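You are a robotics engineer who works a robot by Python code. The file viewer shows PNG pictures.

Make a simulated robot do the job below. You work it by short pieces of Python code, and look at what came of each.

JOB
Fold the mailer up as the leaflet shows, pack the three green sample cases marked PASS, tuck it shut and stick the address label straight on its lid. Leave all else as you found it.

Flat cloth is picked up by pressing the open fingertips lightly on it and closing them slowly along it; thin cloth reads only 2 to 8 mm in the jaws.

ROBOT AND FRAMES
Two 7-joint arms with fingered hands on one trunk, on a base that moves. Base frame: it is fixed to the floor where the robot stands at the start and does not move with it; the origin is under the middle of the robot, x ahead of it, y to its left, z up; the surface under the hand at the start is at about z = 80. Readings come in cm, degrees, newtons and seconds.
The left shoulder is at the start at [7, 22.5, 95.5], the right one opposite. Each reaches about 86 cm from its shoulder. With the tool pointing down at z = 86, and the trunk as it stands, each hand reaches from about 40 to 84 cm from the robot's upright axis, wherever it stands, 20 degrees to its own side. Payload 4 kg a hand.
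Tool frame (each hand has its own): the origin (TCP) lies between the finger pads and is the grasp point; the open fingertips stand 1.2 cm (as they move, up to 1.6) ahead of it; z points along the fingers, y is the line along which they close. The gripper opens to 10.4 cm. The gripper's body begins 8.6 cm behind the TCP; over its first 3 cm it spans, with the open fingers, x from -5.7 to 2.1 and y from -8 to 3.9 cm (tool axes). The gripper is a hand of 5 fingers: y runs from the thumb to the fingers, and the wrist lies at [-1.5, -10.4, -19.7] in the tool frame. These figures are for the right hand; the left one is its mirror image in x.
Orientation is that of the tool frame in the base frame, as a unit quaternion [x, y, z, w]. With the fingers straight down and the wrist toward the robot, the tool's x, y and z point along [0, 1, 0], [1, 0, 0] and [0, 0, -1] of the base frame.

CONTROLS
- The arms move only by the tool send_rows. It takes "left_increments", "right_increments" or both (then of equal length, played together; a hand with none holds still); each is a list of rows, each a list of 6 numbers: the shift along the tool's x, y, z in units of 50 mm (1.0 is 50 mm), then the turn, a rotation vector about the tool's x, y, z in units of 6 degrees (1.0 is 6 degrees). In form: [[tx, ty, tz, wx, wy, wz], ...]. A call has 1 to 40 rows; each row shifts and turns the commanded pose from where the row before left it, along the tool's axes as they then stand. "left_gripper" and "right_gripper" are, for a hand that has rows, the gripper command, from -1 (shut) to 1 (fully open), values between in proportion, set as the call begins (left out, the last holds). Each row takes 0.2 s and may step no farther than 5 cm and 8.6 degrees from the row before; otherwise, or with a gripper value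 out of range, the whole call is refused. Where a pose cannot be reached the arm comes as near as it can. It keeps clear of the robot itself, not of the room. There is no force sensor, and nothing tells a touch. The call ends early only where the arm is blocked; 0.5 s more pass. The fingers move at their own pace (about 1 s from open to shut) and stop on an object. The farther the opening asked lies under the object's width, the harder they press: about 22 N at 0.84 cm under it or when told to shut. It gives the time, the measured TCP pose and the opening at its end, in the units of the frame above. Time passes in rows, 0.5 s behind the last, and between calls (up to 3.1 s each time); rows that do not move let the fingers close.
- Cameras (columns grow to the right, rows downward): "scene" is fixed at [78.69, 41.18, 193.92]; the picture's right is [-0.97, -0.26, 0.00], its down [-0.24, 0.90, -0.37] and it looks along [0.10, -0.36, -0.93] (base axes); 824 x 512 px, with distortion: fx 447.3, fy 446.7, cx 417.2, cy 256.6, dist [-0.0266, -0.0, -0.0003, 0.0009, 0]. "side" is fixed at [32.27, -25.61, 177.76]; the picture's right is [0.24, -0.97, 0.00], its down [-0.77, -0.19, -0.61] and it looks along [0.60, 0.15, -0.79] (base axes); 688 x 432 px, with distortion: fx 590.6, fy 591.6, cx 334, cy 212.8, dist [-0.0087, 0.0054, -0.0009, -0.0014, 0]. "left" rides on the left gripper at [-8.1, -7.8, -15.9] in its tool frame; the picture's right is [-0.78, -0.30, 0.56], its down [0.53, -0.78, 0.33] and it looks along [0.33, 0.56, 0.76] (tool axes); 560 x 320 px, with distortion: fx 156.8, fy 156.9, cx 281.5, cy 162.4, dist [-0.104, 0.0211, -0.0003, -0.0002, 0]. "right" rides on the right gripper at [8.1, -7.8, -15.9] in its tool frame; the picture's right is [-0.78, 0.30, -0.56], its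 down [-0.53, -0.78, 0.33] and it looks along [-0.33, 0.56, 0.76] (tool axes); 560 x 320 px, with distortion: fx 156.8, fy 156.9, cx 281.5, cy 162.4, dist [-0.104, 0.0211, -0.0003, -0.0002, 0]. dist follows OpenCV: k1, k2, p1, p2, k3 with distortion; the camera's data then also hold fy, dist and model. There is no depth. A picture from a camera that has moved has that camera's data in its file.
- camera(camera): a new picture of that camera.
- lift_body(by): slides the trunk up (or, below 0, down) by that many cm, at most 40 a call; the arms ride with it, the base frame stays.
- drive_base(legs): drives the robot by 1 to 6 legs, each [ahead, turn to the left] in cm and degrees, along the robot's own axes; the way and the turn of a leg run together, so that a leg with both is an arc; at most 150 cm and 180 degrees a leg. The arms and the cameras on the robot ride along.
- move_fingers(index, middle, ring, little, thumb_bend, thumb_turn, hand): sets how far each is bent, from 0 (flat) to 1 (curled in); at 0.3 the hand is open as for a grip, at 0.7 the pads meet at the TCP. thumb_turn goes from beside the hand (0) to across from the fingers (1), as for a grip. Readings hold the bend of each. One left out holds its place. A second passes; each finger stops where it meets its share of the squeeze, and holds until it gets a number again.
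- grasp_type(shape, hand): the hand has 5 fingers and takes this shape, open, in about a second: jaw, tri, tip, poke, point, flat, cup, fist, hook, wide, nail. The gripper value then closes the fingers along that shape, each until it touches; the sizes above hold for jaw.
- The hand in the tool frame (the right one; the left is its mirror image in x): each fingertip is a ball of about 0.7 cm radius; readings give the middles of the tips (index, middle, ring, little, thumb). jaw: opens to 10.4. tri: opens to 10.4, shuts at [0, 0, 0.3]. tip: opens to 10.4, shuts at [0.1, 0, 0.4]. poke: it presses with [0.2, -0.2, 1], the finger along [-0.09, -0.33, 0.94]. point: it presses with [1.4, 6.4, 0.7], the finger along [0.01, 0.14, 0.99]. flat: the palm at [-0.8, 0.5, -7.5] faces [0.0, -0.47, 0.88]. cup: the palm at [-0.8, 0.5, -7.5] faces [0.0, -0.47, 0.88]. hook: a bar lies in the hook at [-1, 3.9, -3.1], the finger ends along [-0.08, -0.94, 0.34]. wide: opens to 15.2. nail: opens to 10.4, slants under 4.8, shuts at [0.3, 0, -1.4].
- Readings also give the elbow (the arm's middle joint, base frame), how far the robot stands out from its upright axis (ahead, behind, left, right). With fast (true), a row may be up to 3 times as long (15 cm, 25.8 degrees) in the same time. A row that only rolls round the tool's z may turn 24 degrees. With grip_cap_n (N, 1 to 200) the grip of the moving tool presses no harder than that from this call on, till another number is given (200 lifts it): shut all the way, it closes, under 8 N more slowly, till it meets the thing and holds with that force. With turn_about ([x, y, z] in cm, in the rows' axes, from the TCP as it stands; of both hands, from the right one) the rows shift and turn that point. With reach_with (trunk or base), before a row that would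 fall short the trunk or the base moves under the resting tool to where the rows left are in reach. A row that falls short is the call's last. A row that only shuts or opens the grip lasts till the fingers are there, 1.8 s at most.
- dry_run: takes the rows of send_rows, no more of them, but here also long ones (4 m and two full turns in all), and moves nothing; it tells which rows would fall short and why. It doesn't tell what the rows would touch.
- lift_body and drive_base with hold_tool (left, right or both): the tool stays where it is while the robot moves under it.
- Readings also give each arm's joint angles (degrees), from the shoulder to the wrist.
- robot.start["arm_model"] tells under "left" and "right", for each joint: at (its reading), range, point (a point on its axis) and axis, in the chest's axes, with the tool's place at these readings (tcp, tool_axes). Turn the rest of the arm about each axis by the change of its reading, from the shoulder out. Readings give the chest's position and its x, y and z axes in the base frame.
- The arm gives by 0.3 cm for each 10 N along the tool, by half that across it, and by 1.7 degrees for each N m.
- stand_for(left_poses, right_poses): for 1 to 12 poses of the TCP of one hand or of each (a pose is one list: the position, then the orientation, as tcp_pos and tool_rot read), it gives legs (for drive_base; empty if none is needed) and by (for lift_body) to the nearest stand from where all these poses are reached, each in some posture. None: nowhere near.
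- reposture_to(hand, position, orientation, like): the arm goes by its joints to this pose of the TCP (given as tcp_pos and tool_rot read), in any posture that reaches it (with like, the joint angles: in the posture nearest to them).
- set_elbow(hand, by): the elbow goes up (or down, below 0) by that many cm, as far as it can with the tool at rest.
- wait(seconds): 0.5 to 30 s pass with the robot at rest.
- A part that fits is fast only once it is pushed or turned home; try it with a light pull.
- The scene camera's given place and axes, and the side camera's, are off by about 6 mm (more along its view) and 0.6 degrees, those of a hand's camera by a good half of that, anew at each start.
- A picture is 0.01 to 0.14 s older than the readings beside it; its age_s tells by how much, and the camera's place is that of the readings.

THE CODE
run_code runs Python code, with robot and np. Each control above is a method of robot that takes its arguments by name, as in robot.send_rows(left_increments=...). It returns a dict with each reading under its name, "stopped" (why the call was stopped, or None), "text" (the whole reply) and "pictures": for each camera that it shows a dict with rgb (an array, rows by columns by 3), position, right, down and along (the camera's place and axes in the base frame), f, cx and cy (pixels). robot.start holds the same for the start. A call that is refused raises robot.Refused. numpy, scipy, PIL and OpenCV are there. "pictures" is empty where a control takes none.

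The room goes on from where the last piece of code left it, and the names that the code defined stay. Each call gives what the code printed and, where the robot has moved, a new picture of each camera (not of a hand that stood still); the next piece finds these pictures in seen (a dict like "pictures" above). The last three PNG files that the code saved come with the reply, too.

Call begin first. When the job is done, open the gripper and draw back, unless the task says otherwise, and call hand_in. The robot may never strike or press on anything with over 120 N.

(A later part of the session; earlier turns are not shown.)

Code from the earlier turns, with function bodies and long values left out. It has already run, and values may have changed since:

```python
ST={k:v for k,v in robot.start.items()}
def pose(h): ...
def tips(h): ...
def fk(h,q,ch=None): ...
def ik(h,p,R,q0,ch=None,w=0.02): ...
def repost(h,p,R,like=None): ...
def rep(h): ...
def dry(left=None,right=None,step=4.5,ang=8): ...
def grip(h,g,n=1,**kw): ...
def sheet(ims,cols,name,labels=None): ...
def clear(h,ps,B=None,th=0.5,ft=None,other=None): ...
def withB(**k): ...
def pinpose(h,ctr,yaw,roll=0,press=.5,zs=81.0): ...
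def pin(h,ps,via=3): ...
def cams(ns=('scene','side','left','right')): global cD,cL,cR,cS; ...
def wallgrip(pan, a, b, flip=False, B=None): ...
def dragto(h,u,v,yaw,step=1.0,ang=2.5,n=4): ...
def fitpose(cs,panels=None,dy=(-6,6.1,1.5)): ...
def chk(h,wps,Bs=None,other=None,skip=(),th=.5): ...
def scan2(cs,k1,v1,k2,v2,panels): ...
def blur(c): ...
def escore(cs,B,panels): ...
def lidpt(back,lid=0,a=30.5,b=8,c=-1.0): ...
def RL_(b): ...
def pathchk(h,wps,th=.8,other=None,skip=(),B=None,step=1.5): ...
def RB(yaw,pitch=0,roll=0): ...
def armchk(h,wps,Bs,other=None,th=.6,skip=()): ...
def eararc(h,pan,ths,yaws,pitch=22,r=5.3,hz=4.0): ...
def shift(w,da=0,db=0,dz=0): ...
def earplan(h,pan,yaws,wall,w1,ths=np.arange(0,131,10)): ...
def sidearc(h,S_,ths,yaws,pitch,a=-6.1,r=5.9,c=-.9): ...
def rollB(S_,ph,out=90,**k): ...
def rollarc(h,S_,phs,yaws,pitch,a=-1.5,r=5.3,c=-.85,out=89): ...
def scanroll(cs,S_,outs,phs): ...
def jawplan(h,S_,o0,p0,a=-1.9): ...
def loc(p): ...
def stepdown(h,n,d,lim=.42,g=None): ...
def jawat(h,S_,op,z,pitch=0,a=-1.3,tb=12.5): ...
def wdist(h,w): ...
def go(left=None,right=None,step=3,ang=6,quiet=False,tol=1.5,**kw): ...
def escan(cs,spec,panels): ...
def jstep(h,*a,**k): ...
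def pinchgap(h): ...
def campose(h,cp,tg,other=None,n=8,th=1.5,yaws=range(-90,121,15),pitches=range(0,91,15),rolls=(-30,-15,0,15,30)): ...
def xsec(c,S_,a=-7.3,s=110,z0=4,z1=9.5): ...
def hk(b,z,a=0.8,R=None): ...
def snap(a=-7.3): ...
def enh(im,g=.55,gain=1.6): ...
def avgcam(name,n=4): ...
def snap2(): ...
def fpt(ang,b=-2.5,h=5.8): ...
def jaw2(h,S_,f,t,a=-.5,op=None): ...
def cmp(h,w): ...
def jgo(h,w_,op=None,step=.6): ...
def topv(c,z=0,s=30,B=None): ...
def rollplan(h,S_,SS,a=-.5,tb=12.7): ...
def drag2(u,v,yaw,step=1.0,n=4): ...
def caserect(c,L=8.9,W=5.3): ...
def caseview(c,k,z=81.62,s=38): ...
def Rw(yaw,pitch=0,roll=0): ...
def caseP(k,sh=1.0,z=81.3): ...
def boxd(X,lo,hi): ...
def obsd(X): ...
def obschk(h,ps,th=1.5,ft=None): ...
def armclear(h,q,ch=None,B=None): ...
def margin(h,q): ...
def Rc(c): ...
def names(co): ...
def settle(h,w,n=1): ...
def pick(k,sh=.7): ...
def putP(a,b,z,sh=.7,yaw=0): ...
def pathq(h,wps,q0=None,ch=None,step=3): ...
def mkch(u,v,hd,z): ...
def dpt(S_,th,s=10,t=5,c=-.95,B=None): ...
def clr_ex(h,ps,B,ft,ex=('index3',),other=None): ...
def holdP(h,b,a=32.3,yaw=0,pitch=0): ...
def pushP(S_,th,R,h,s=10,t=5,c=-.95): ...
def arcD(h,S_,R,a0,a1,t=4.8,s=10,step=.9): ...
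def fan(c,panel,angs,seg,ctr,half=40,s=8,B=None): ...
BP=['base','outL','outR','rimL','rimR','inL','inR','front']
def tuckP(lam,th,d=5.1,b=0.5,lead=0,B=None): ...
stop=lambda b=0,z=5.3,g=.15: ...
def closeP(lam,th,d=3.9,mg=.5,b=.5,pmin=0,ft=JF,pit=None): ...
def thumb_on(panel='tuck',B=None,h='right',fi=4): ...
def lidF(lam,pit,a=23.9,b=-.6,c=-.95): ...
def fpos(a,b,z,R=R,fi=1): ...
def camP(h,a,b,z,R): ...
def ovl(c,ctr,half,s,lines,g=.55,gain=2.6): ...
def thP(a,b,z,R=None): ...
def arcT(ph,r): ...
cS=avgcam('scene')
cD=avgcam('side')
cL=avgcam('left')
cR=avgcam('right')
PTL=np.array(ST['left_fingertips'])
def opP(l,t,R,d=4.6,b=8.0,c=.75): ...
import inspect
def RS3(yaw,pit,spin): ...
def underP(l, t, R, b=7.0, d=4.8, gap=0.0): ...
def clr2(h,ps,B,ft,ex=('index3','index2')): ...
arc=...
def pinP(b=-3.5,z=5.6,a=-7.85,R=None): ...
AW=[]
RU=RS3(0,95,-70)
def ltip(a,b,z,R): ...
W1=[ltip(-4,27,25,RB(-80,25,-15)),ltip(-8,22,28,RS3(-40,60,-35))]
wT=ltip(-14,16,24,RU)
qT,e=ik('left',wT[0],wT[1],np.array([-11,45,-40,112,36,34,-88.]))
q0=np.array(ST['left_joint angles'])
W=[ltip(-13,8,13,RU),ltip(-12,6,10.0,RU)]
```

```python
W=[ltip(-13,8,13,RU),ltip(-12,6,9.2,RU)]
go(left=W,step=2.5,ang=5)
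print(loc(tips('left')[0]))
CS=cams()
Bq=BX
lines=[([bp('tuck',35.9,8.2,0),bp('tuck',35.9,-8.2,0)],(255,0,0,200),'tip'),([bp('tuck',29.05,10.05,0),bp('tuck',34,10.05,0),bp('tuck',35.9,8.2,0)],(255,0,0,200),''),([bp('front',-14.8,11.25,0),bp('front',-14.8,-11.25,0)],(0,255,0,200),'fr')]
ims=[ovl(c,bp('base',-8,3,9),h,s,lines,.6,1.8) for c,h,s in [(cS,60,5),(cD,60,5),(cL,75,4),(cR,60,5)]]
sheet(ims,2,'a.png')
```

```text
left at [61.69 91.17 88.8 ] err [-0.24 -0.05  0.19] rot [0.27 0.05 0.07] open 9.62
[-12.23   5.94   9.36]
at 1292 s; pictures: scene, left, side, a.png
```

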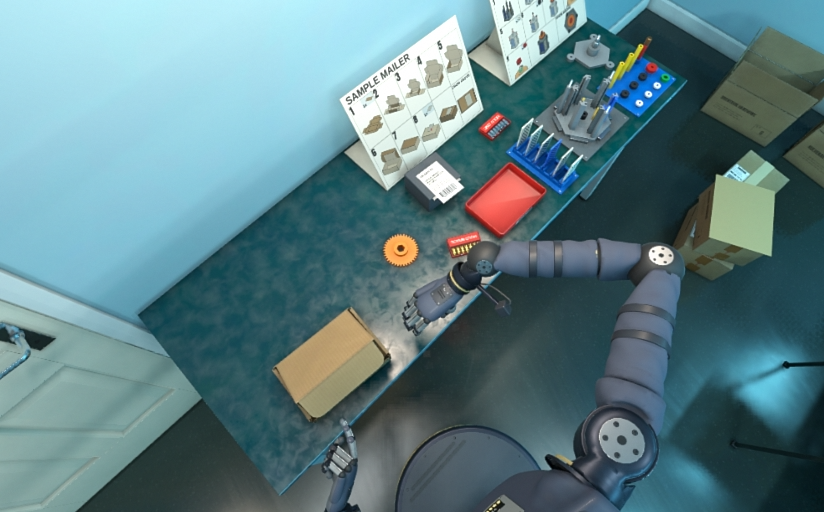

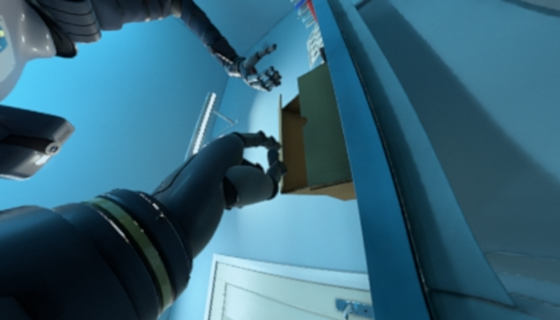

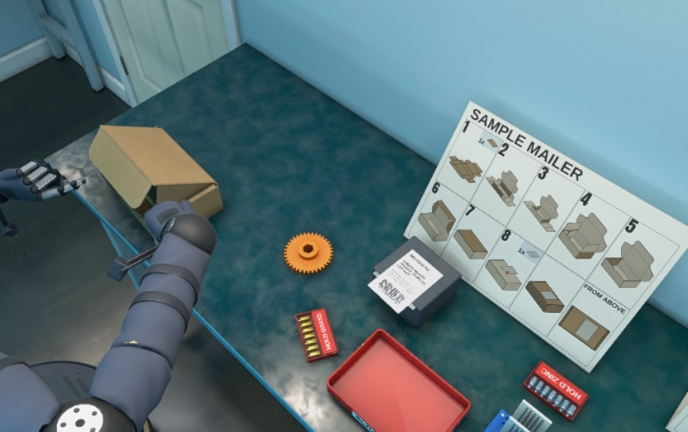

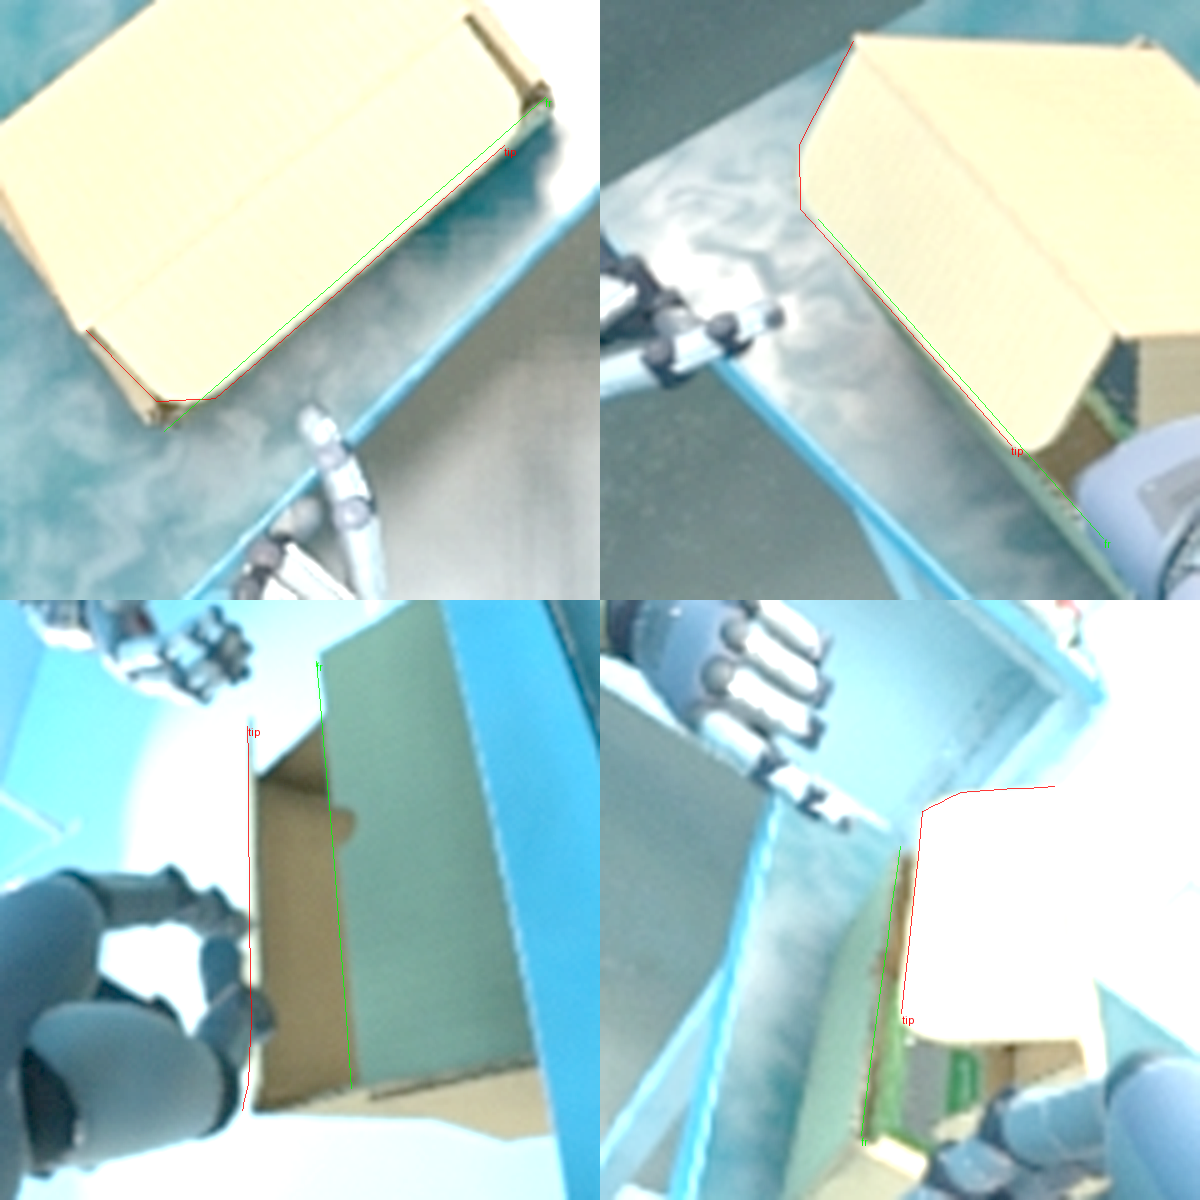

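```python
go(left=[ltip(-11,6,8.75,RU),ltip(-7.0,6,8.85,RU)],step=.8,quiet=True); print(loc(tips('left')[0]))
print(clear('left',pose('left'),th=.8))
go(left=[ltip(-6.8,6,10.4,RU)]+AW[1:4]+[underP(33,67,RU,b=6.0)[0]],step=.7,ang=3); print(loc(tips('left')[0]))
CS=cams()
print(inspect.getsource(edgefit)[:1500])
```

```text
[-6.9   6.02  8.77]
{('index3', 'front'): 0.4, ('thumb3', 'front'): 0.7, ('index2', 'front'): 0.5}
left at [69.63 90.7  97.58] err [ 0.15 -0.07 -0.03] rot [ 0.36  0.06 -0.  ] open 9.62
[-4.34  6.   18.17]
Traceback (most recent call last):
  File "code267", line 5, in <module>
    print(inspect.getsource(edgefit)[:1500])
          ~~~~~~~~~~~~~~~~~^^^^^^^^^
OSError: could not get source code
at 1298 s; pictures: scene, left, side
```

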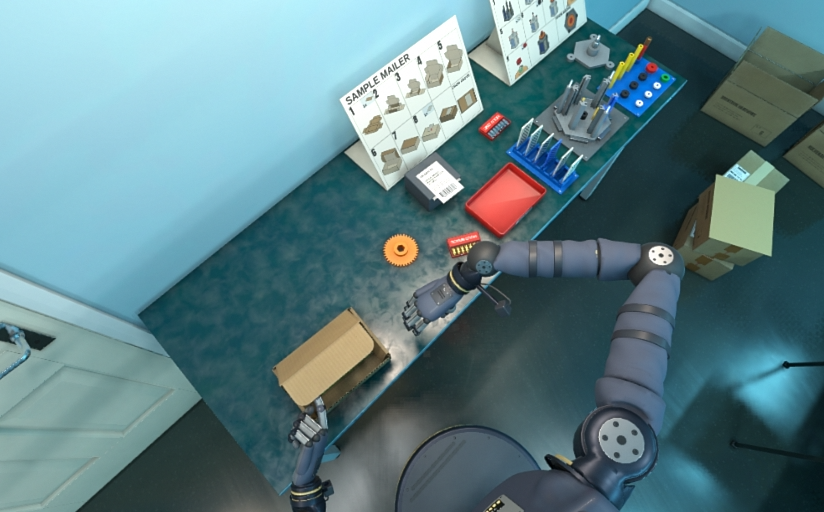

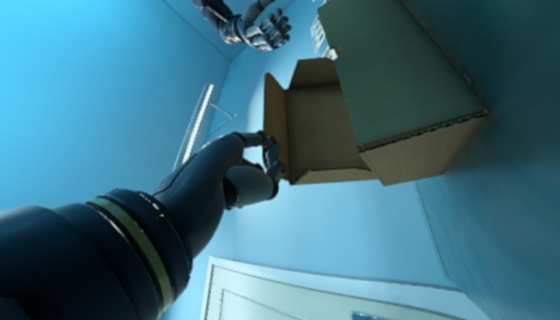

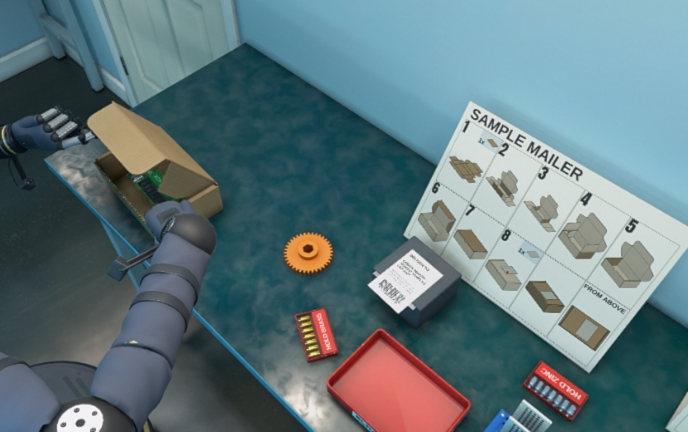

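```python
def wire(B,pans=('base','front','back','lid','tuck','dustL','dustR','rimL','rimR'),col=(255,0,0,170)):
    return [([bp(n,x,y,0,B) for x,y in PAN[n][2]+PAN[n][2][:1]],col,'') for n in pans]
def look4(B=None,ctr=None,hs=((80,4),(80,4),(140,2.3),(80,4)),name='a.png',pans=('base','front','back','lid','tuck','dustL','dustR','rimL','rimR')):
    B=B or BX; ctr=bp('base',0,0,9) if ctr is None else ctr
    sheet([ovl(c,ctr,h,s,wire(B,pans),.7,1.5) for c,(h,s) in zip(CS,hs)],2,name)
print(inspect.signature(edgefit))
BX.update(lid=33,tuck=70)
look4()
```

```text
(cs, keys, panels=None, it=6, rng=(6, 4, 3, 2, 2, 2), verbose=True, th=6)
at 1298 s; pictures: a.png
```

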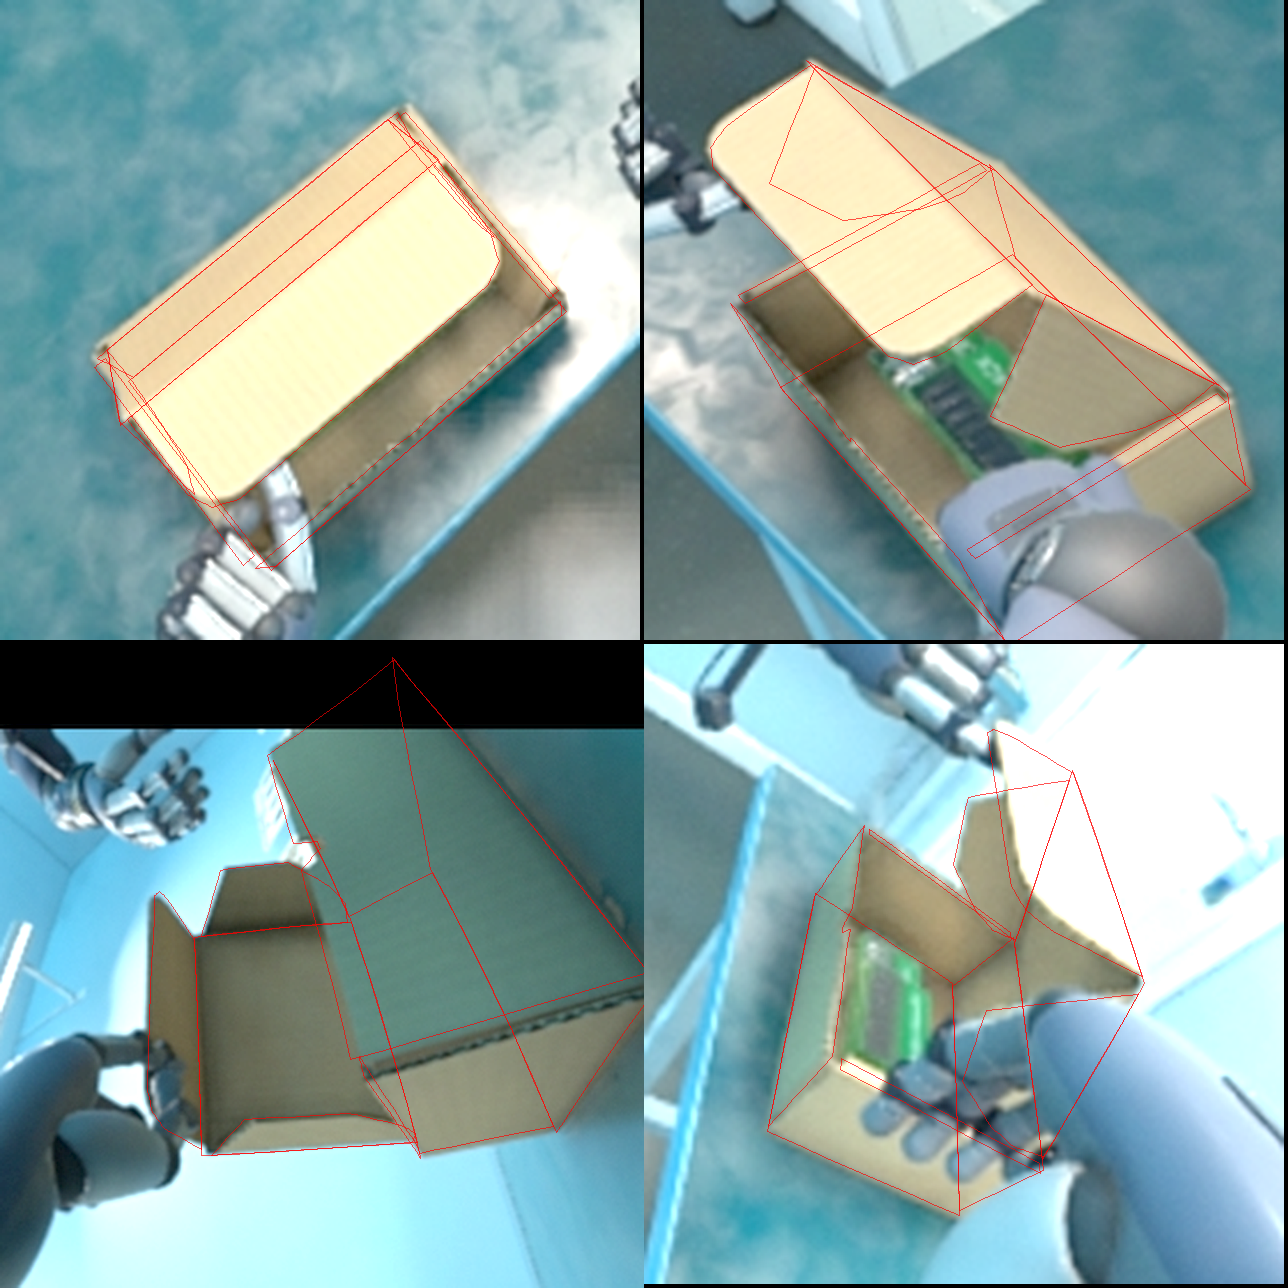

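```python
grip('right',3.4/5.2-1,3)
W=[(bp('base',-11,-14,14),RB(45,18)),(bp('base',-9.5,-4.5,11),RB(0,20)),(bp('base',-8.0,-3.8,9.3),RB(0,14)),pinP(b=-3.8,z=5.6,a=-7.75)]
pathchk('right',W,th=1.5,other=pose('left'))
print([(a,c) for a,b,c,d in pathq('right',W,step=5)])
r=dry(right=W)
```

```text
right 23 {('middle2', 'tuck'): (0.1, 12), ('middle1', 'tuck'): (-0.5, 19), ('ring1', 'tuck'): (-0.2, 19), ('ring2', 'tuck'): (0.5, 14), ('index2', 'tuck'): (1.3, 13), ('index1', 'tuck'): (-0.3, 19), ('palm', 'tuck'): (-0.0, 19), ('little1', 'tuck'): (0.5, 19)}
[(37, (4, 27)), (35, (4, 22)), (32, (4, 17)), (30, (4, 12)), (28, (4, 8)), (27, (4, 6)), (26, (4, 5)), (27, (4, 6)), (28, (4, 8)), (30, (4, 12)), (32, (4, 16)), (34, (4, 22)), (36, (4, 26))]
every row is in reach
right fingertips at the last pose, as now bent (base frame): [[96.1, 31.5, 86.0], [95.2, 30.0, 86.0], [94.3, 28.6, 86.4], [93.5, 27.4, 87.6], [91.8, 33.6, 85.1]]
at 1300 s; pictures: scene, right, left, side
```

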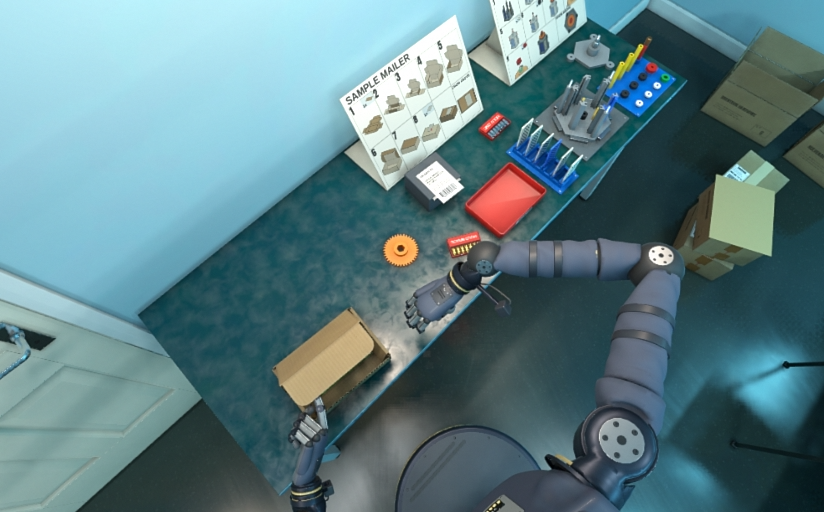

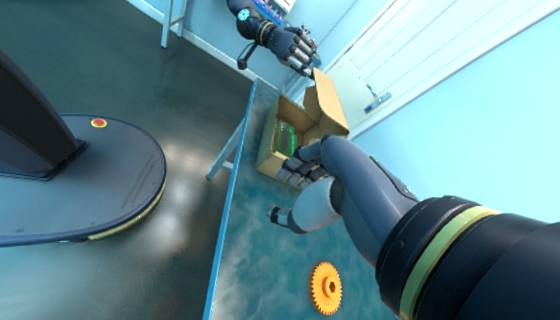

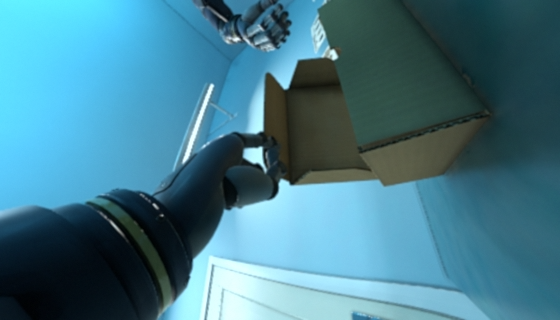

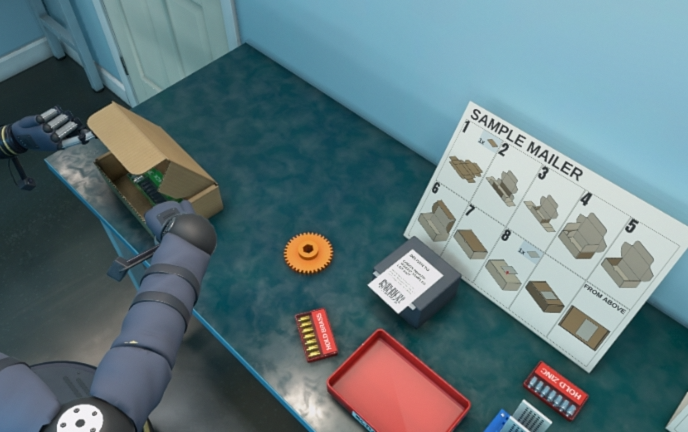

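```python
W=[(bp('base',-12.5,-14,11),RB(45,32)),(bp('base',-11.5,-4.5,9.5),RB(0,35)),(bp('base',-8.3,-3.8,8.3),RB(0,32)),(bp('base',-7.7,-3.8,6.8),RB(0,25)),(bp('base',-7.75,-3.8,5.6),RB(0,18))]
pathchk('right',W,th=1.5,other=pose('left'))
print([(a,c) for a,b,c,d in pathq('right',W,step=5)])
r=dry(right=W)
```

```text
right 26 {('index3', 'front'): (1.4, 22), ('thumb3', 'front'): (1.3, 23), ('little3', 'front'): (1.5, 25)}
[(37, (4, 28)), (35, (4, 23)), (33, (4, 19)), (31, (4, 15)), (30, (4, 12)), (28, (4, 9)), (27, (4, 7)), (27, (4, 6)), (27, (4, 6)), (28, (4, 9)), (30, (4, 12)), (32, (4, 17)), (35, (4, 22)), (36, (4, 24)), (36, (4, 25))]
every row is in reach
right fingertips at the last pose, as now bent (base frame): [[96.0, 31.5, 86.2], [95.2, 30.0, 86.3], [94.2, 28.6, 86.7], [93.3, 27.6, 87.9], [91.9, 33.5, 84.8]]
at 1300 s; pictures: scene, side
```

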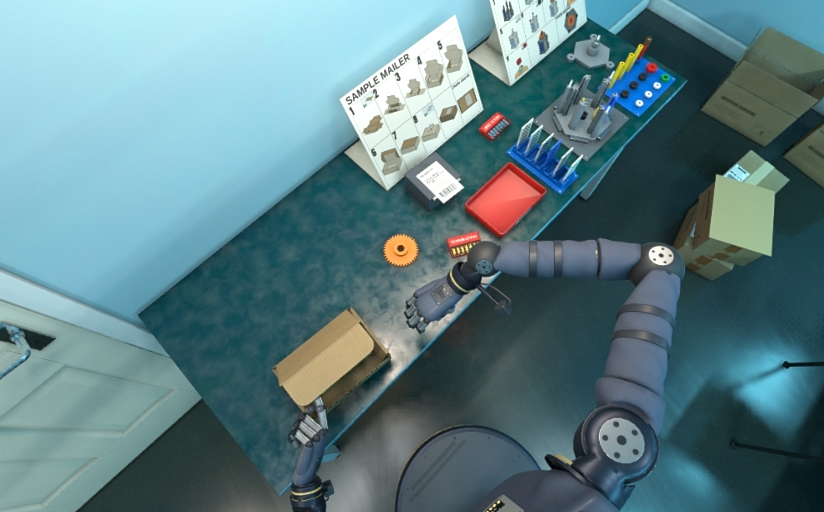

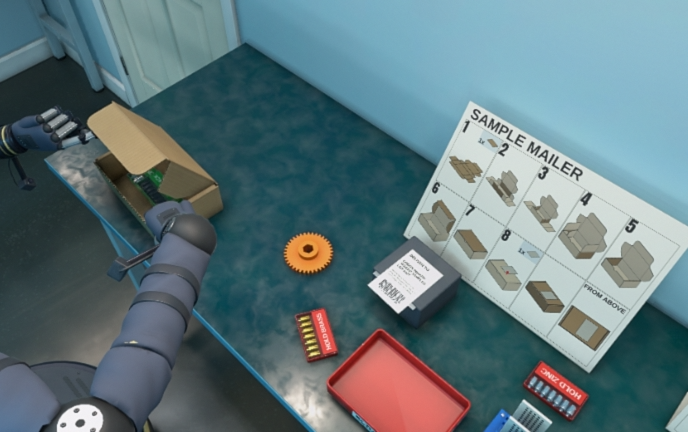

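```python
go(right=W[:2],step=2.5,ang=5,quiet=True)
go(right=W[2:]+[(bp('base',-7.8,-3.8,5.6),RB(0,12))],step=.8,ang=3)
print([loc(t).round(2) for t in tips('right')])
grip('right',1.2/5.2-1,3); grip('right',-1,4)
rep('right'); print([loc(t).round(2) for t in tips('right')])
CS=cams(); look4()
```

```text
right at [65.2  74.72 85.88] err [ 0.05 -0.09 -0.02] rot [-0.14 -0.32  0.05] open 3.2
[array([-5.37, -3.3 ,  5.7 ]), array([-5.27, -4.97,  5.64]), array([-5.28, -6.71,  6.06]), array([-5.34, -8.07,  7.36]), array([-10.19,  -3.76,   4.76])]
right at [65.19 74.75 85.86] err [ 0.03 -0.07 -0.04] rot [-0.27 -0.26  0.3 ] open 0.01
[array([-7.24, -3.64,  5.31]), array([-7.19, -4.88,  5.34]), array([-7.34, -6.64,  5.62]), array([-7.7 , -8.17,  6.85]), array([-8.43, -3.91,  5.2 ])]
at 1310 s; pictures: scene, right, side, a.png
```

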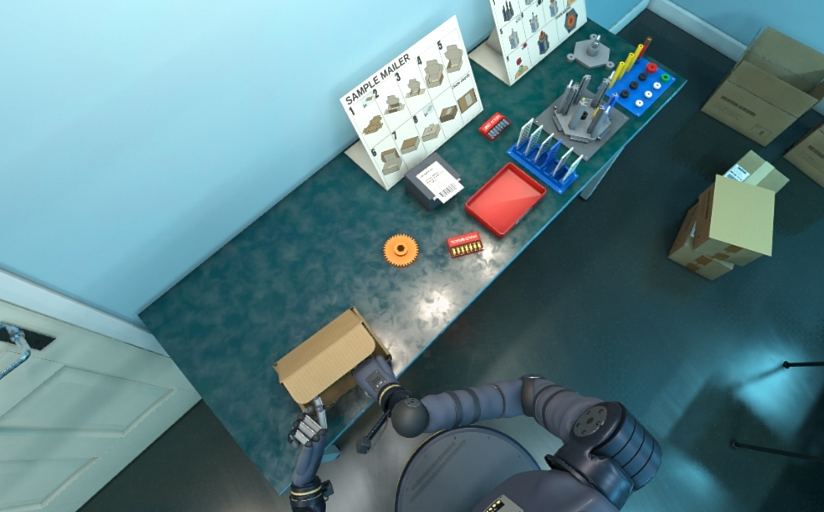

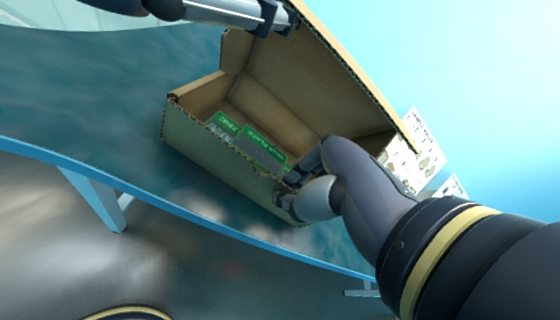

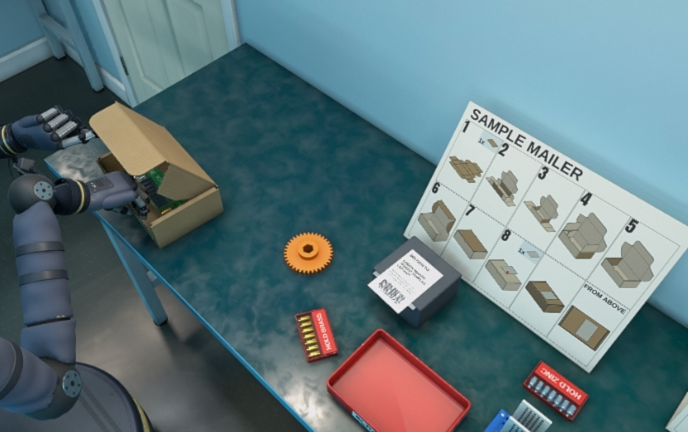

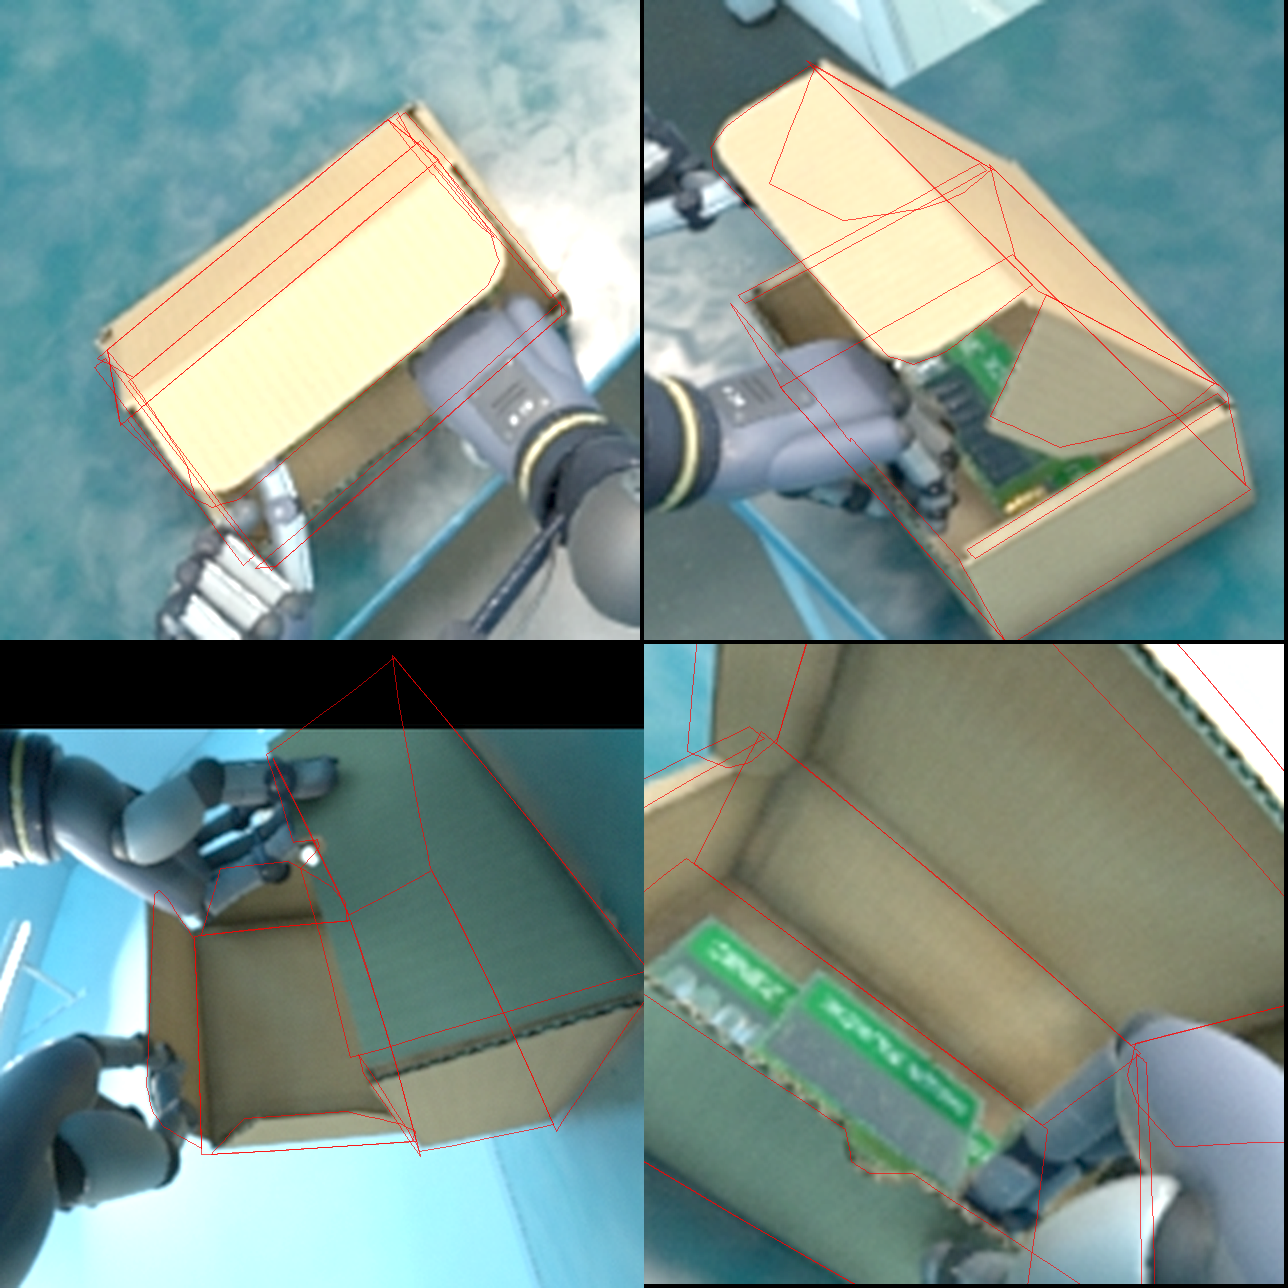

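```python
print(BP)
BX['yaw']-=2.8; BX['u']+=.5; BX['v']-=.3
edgefit([cS,cD],['u','v','yaw'],BP)
edgefit([cS,cD],['lid','tuck'],['lid','tuck'])
print({k:round(BX[k],2) for k in ['u','v','yaw','lid','tuck']}); look4()
```

```text
['base', 'outL', 'outR', 'rimL', 'rimR', 'inL', 'inR', 'front']
{'u': 73.32, 'v': 77.8, 'yaw': -5.88} n [197, 190] med 0.53
{'lid': 33.8, 'tuck': 61.37} n [140, 136] med 0.52
{'u': 73.32, 'v': 77.8, 'yaw': -5.88, 'lid': 33.8, 'tuck': 61.37}
at 1310 s; pictures: a.png
```

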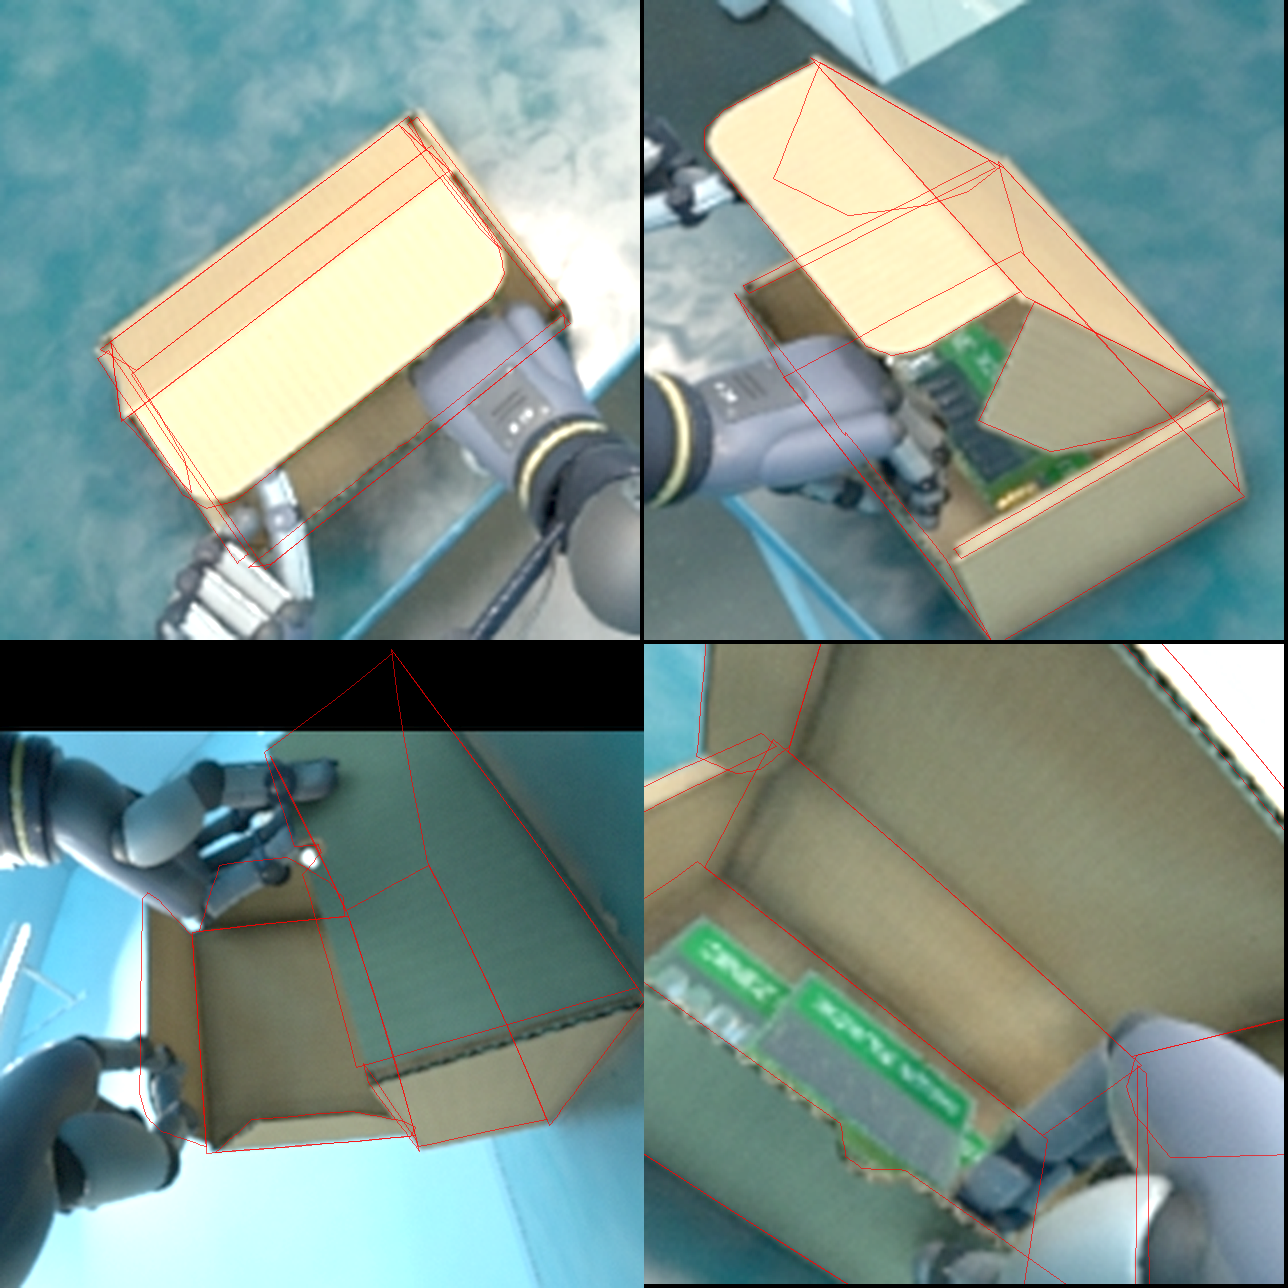

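```python
BX['u']+=.2
AW={l:underP(l,t,RS3(*o),b=6.2,gap=g)[0] for l,t,o,g in arc}
print(loc(tips('left')[0]),loc(AW[30][0]+AW[30][1]@PTL[0]))
go(left=[AW[30],AW[20],AW[10],AW[0]],step=.7,ang=3); rep('right')
BX.update(lid=0,tuck=63); CS=cams(); look4()
```

```text
[-4.91  6.09 18.04] [-3.85  6.2  18.82]
left at [ 80.02  89.6  102.85] err [0.09 0.   0.1 ] rot [ 0.22 -0.16  0.16] open 9.61
right at [65.18 74.64 85.77] err [ 0.03 -0.17 -0.13] rot [-0.18 -0.16  0.05] open 0.01
at 1314 s; pictures: scene, left, side, a.png
```

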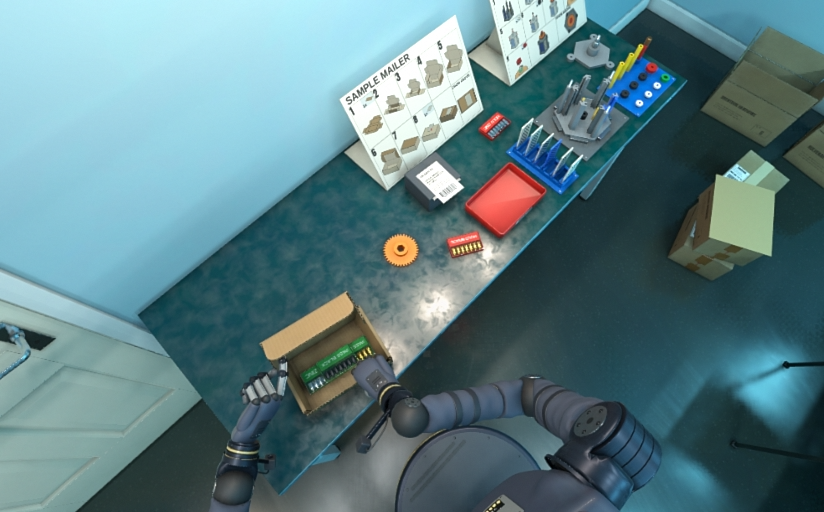

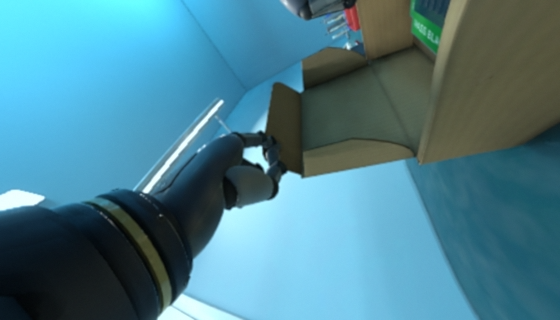

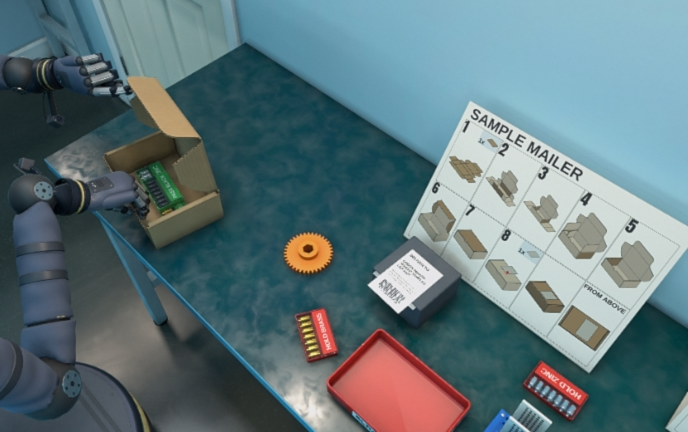

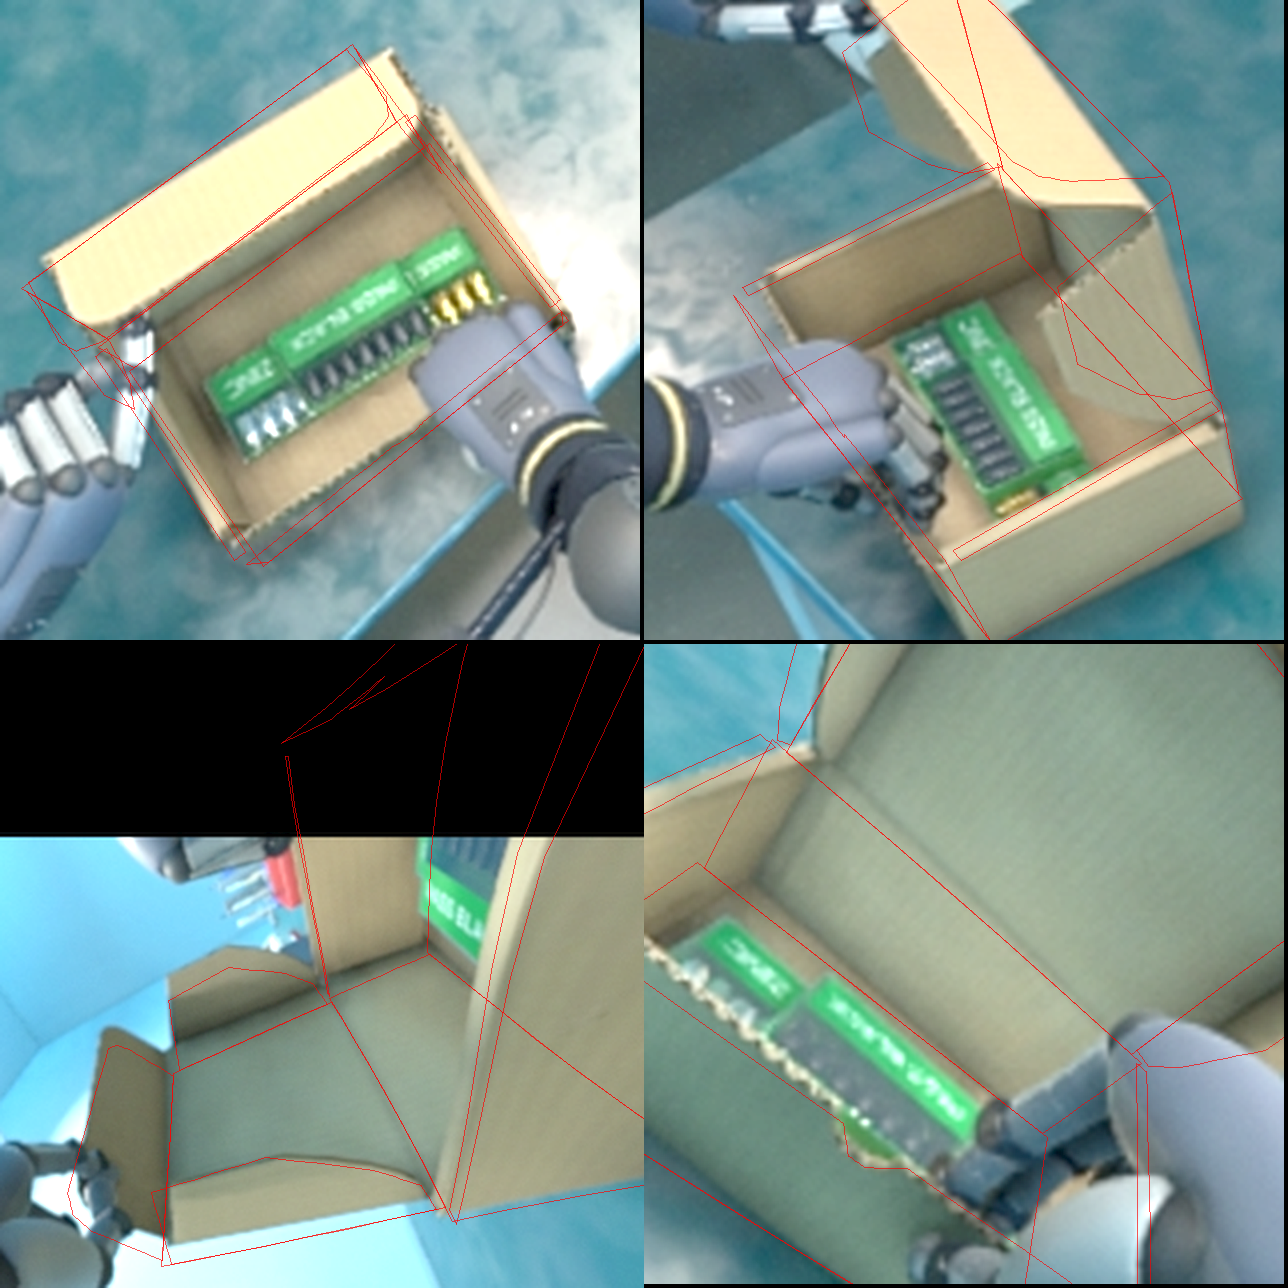

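```python
BX['yaw']-=6; BX['u']+=.2; BX['v']-=.9; BX.update(lid=4,tuck=63)
edgefit([cS,cD],['u','v','yaw'],BP)
edgefit([cS,cD,cL],['lid','tuck'],['lid','tuck','dustR'])
def ontuck(p,B=None): Rt,tt=ptf('tuck',B); x=(np.array(p)-tt)@Rt; x[0]-=29.05; return x.round(2)
print(ontuck(tips('left')[0]),[loc(t).round(2) for t in tips('right')])
look4(ctr=bp('base',0,0,12),hs=((90,3.5),(90,3.5),(140,2.3),(140,2.3)))
```

```text
{'u': 73.89, 'v': 77.15, 'yaw': -12.17} n [289, 253] med 0.77
{'lid': 3.29, 'tuck': 58.67} n [139, 139, 42] med 0.26
[5.09 7.13 0.99] [array([-7.37, -3.11,  5.24]), array([-7.21, -5.25,  5.29]), array([-7.35, -7.08,  5.45]), array([-7.3 , -8.32,  6.78]), array([-8.59, -4.07,  5.14])]
at 1314 s; pictures: a.png
```

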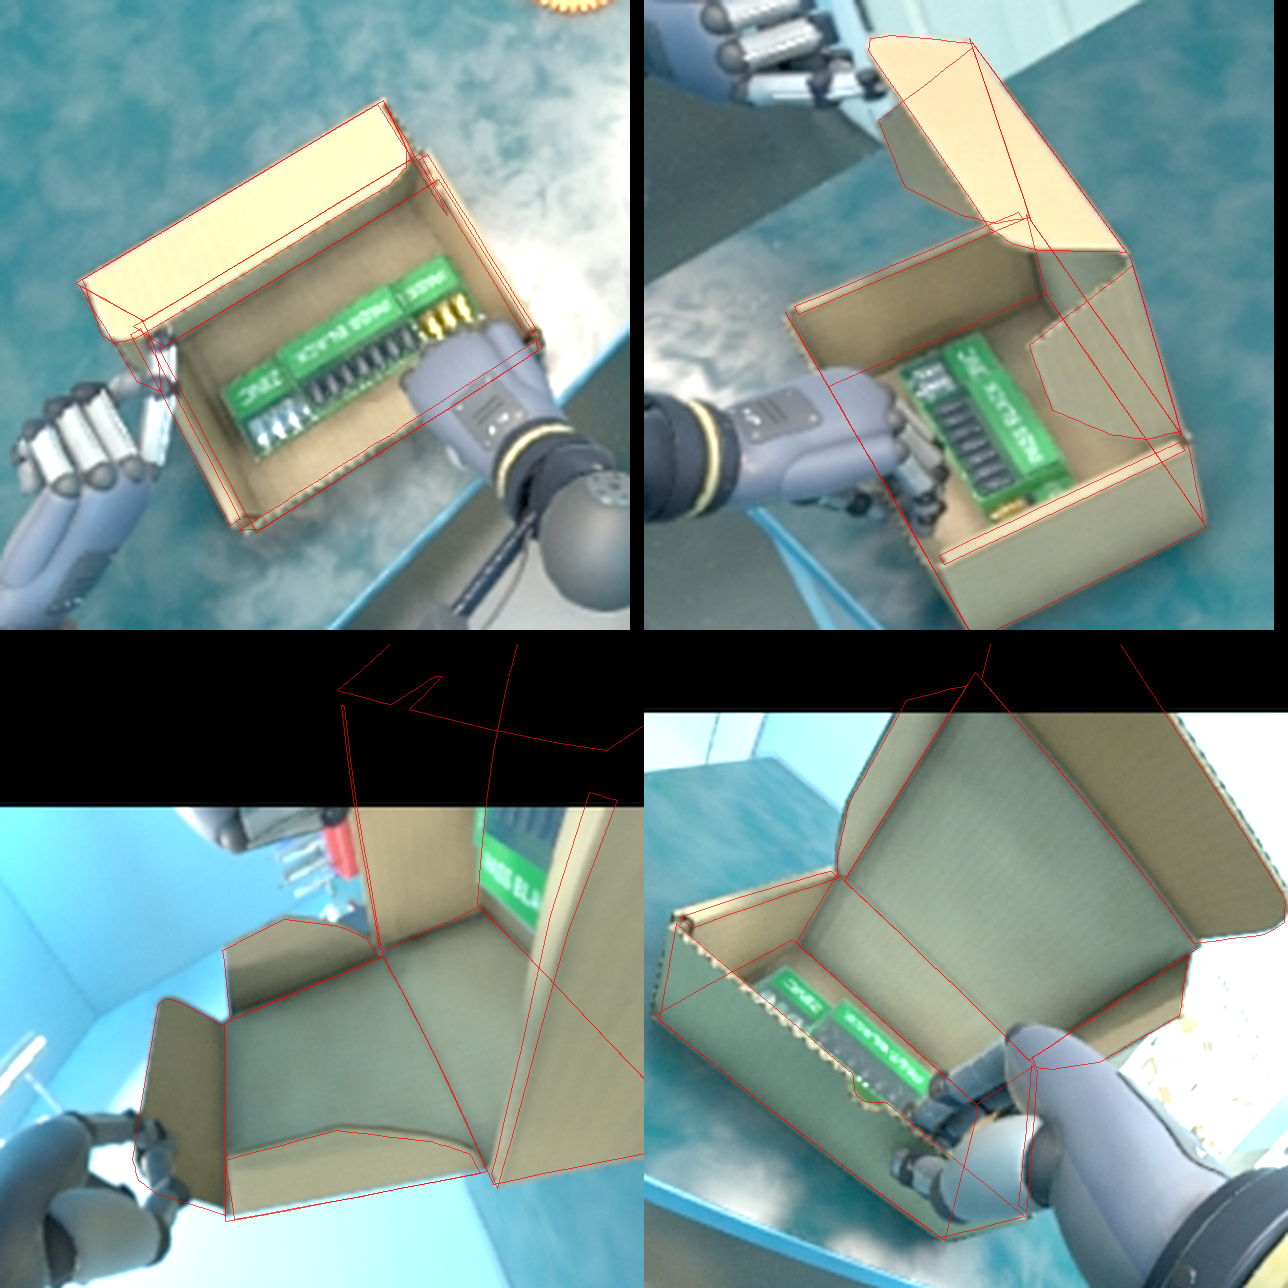

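```python
def nextP(l,t,o,d=4.9,b=7.3): return opP(l,t,RS3(*o),d=d,b=b,c=.95)[0]
W=[nextP(-3,59,(-10,88,-70)),nextP(-10,60,(-12,85,-70)),nextP(-18,60,(-13,82,-70))]
for w,l in zip(W,(-3,-10,-18)): print(clr2('left',w,withB(lid=l,tuck=60),PTL))
go(left=W,step=.7,ang=3); rep('right')
BX.update(lid=-17,tuck=58); CS=cams()
edgefit([cS,cD],['u','v','yaw'],BP)
edgefit([cS,cD,cL],['lid','tuck'],['lid','tuck','dustR'])
print(ontuck(tips('left')[0]),[loc(t).round(2) for t in tips('right')])
look4(ctr=bp('base',3,0,12),hs=((90,3.5),(90,3.5),(140,2.3),(140,2.3)))
```

```text
(2.0, 'dustL', 'thumb3')
(1.82, 'dustL', 'thumb3')
(1.69, 'dustL', 'thumb3')
left at [ 86.52  88.31 103.25] err [ 0.03  0.01 -0.1 ] rot [0.11 0.24 0.21] open 9.61
right at [65.3  74.68 85.73] err [ 0.15 -0.14 -0.17] rot [-0.1  -0.32 -0.36] open 0.01
{'u': 73.71, 'v': 77.36, 'yaw': -12.24} n [326, 275] med 0.75
{'lid': -19.24, 'tuck': 62.06} n [136, 147, 38] med 0.46
[4.87 7.31 0.98] [array([-7.11, -3.04,  5.17]), array([-7.01, -5.51,  5.19]), array([-6.99, -7.14,  5.53]), array([-6.96, -8.67,  6.73]), array([-8.25, -4.19,  5.1 ])]
at 1317 s; pictures: scene, left, side, a.png
```

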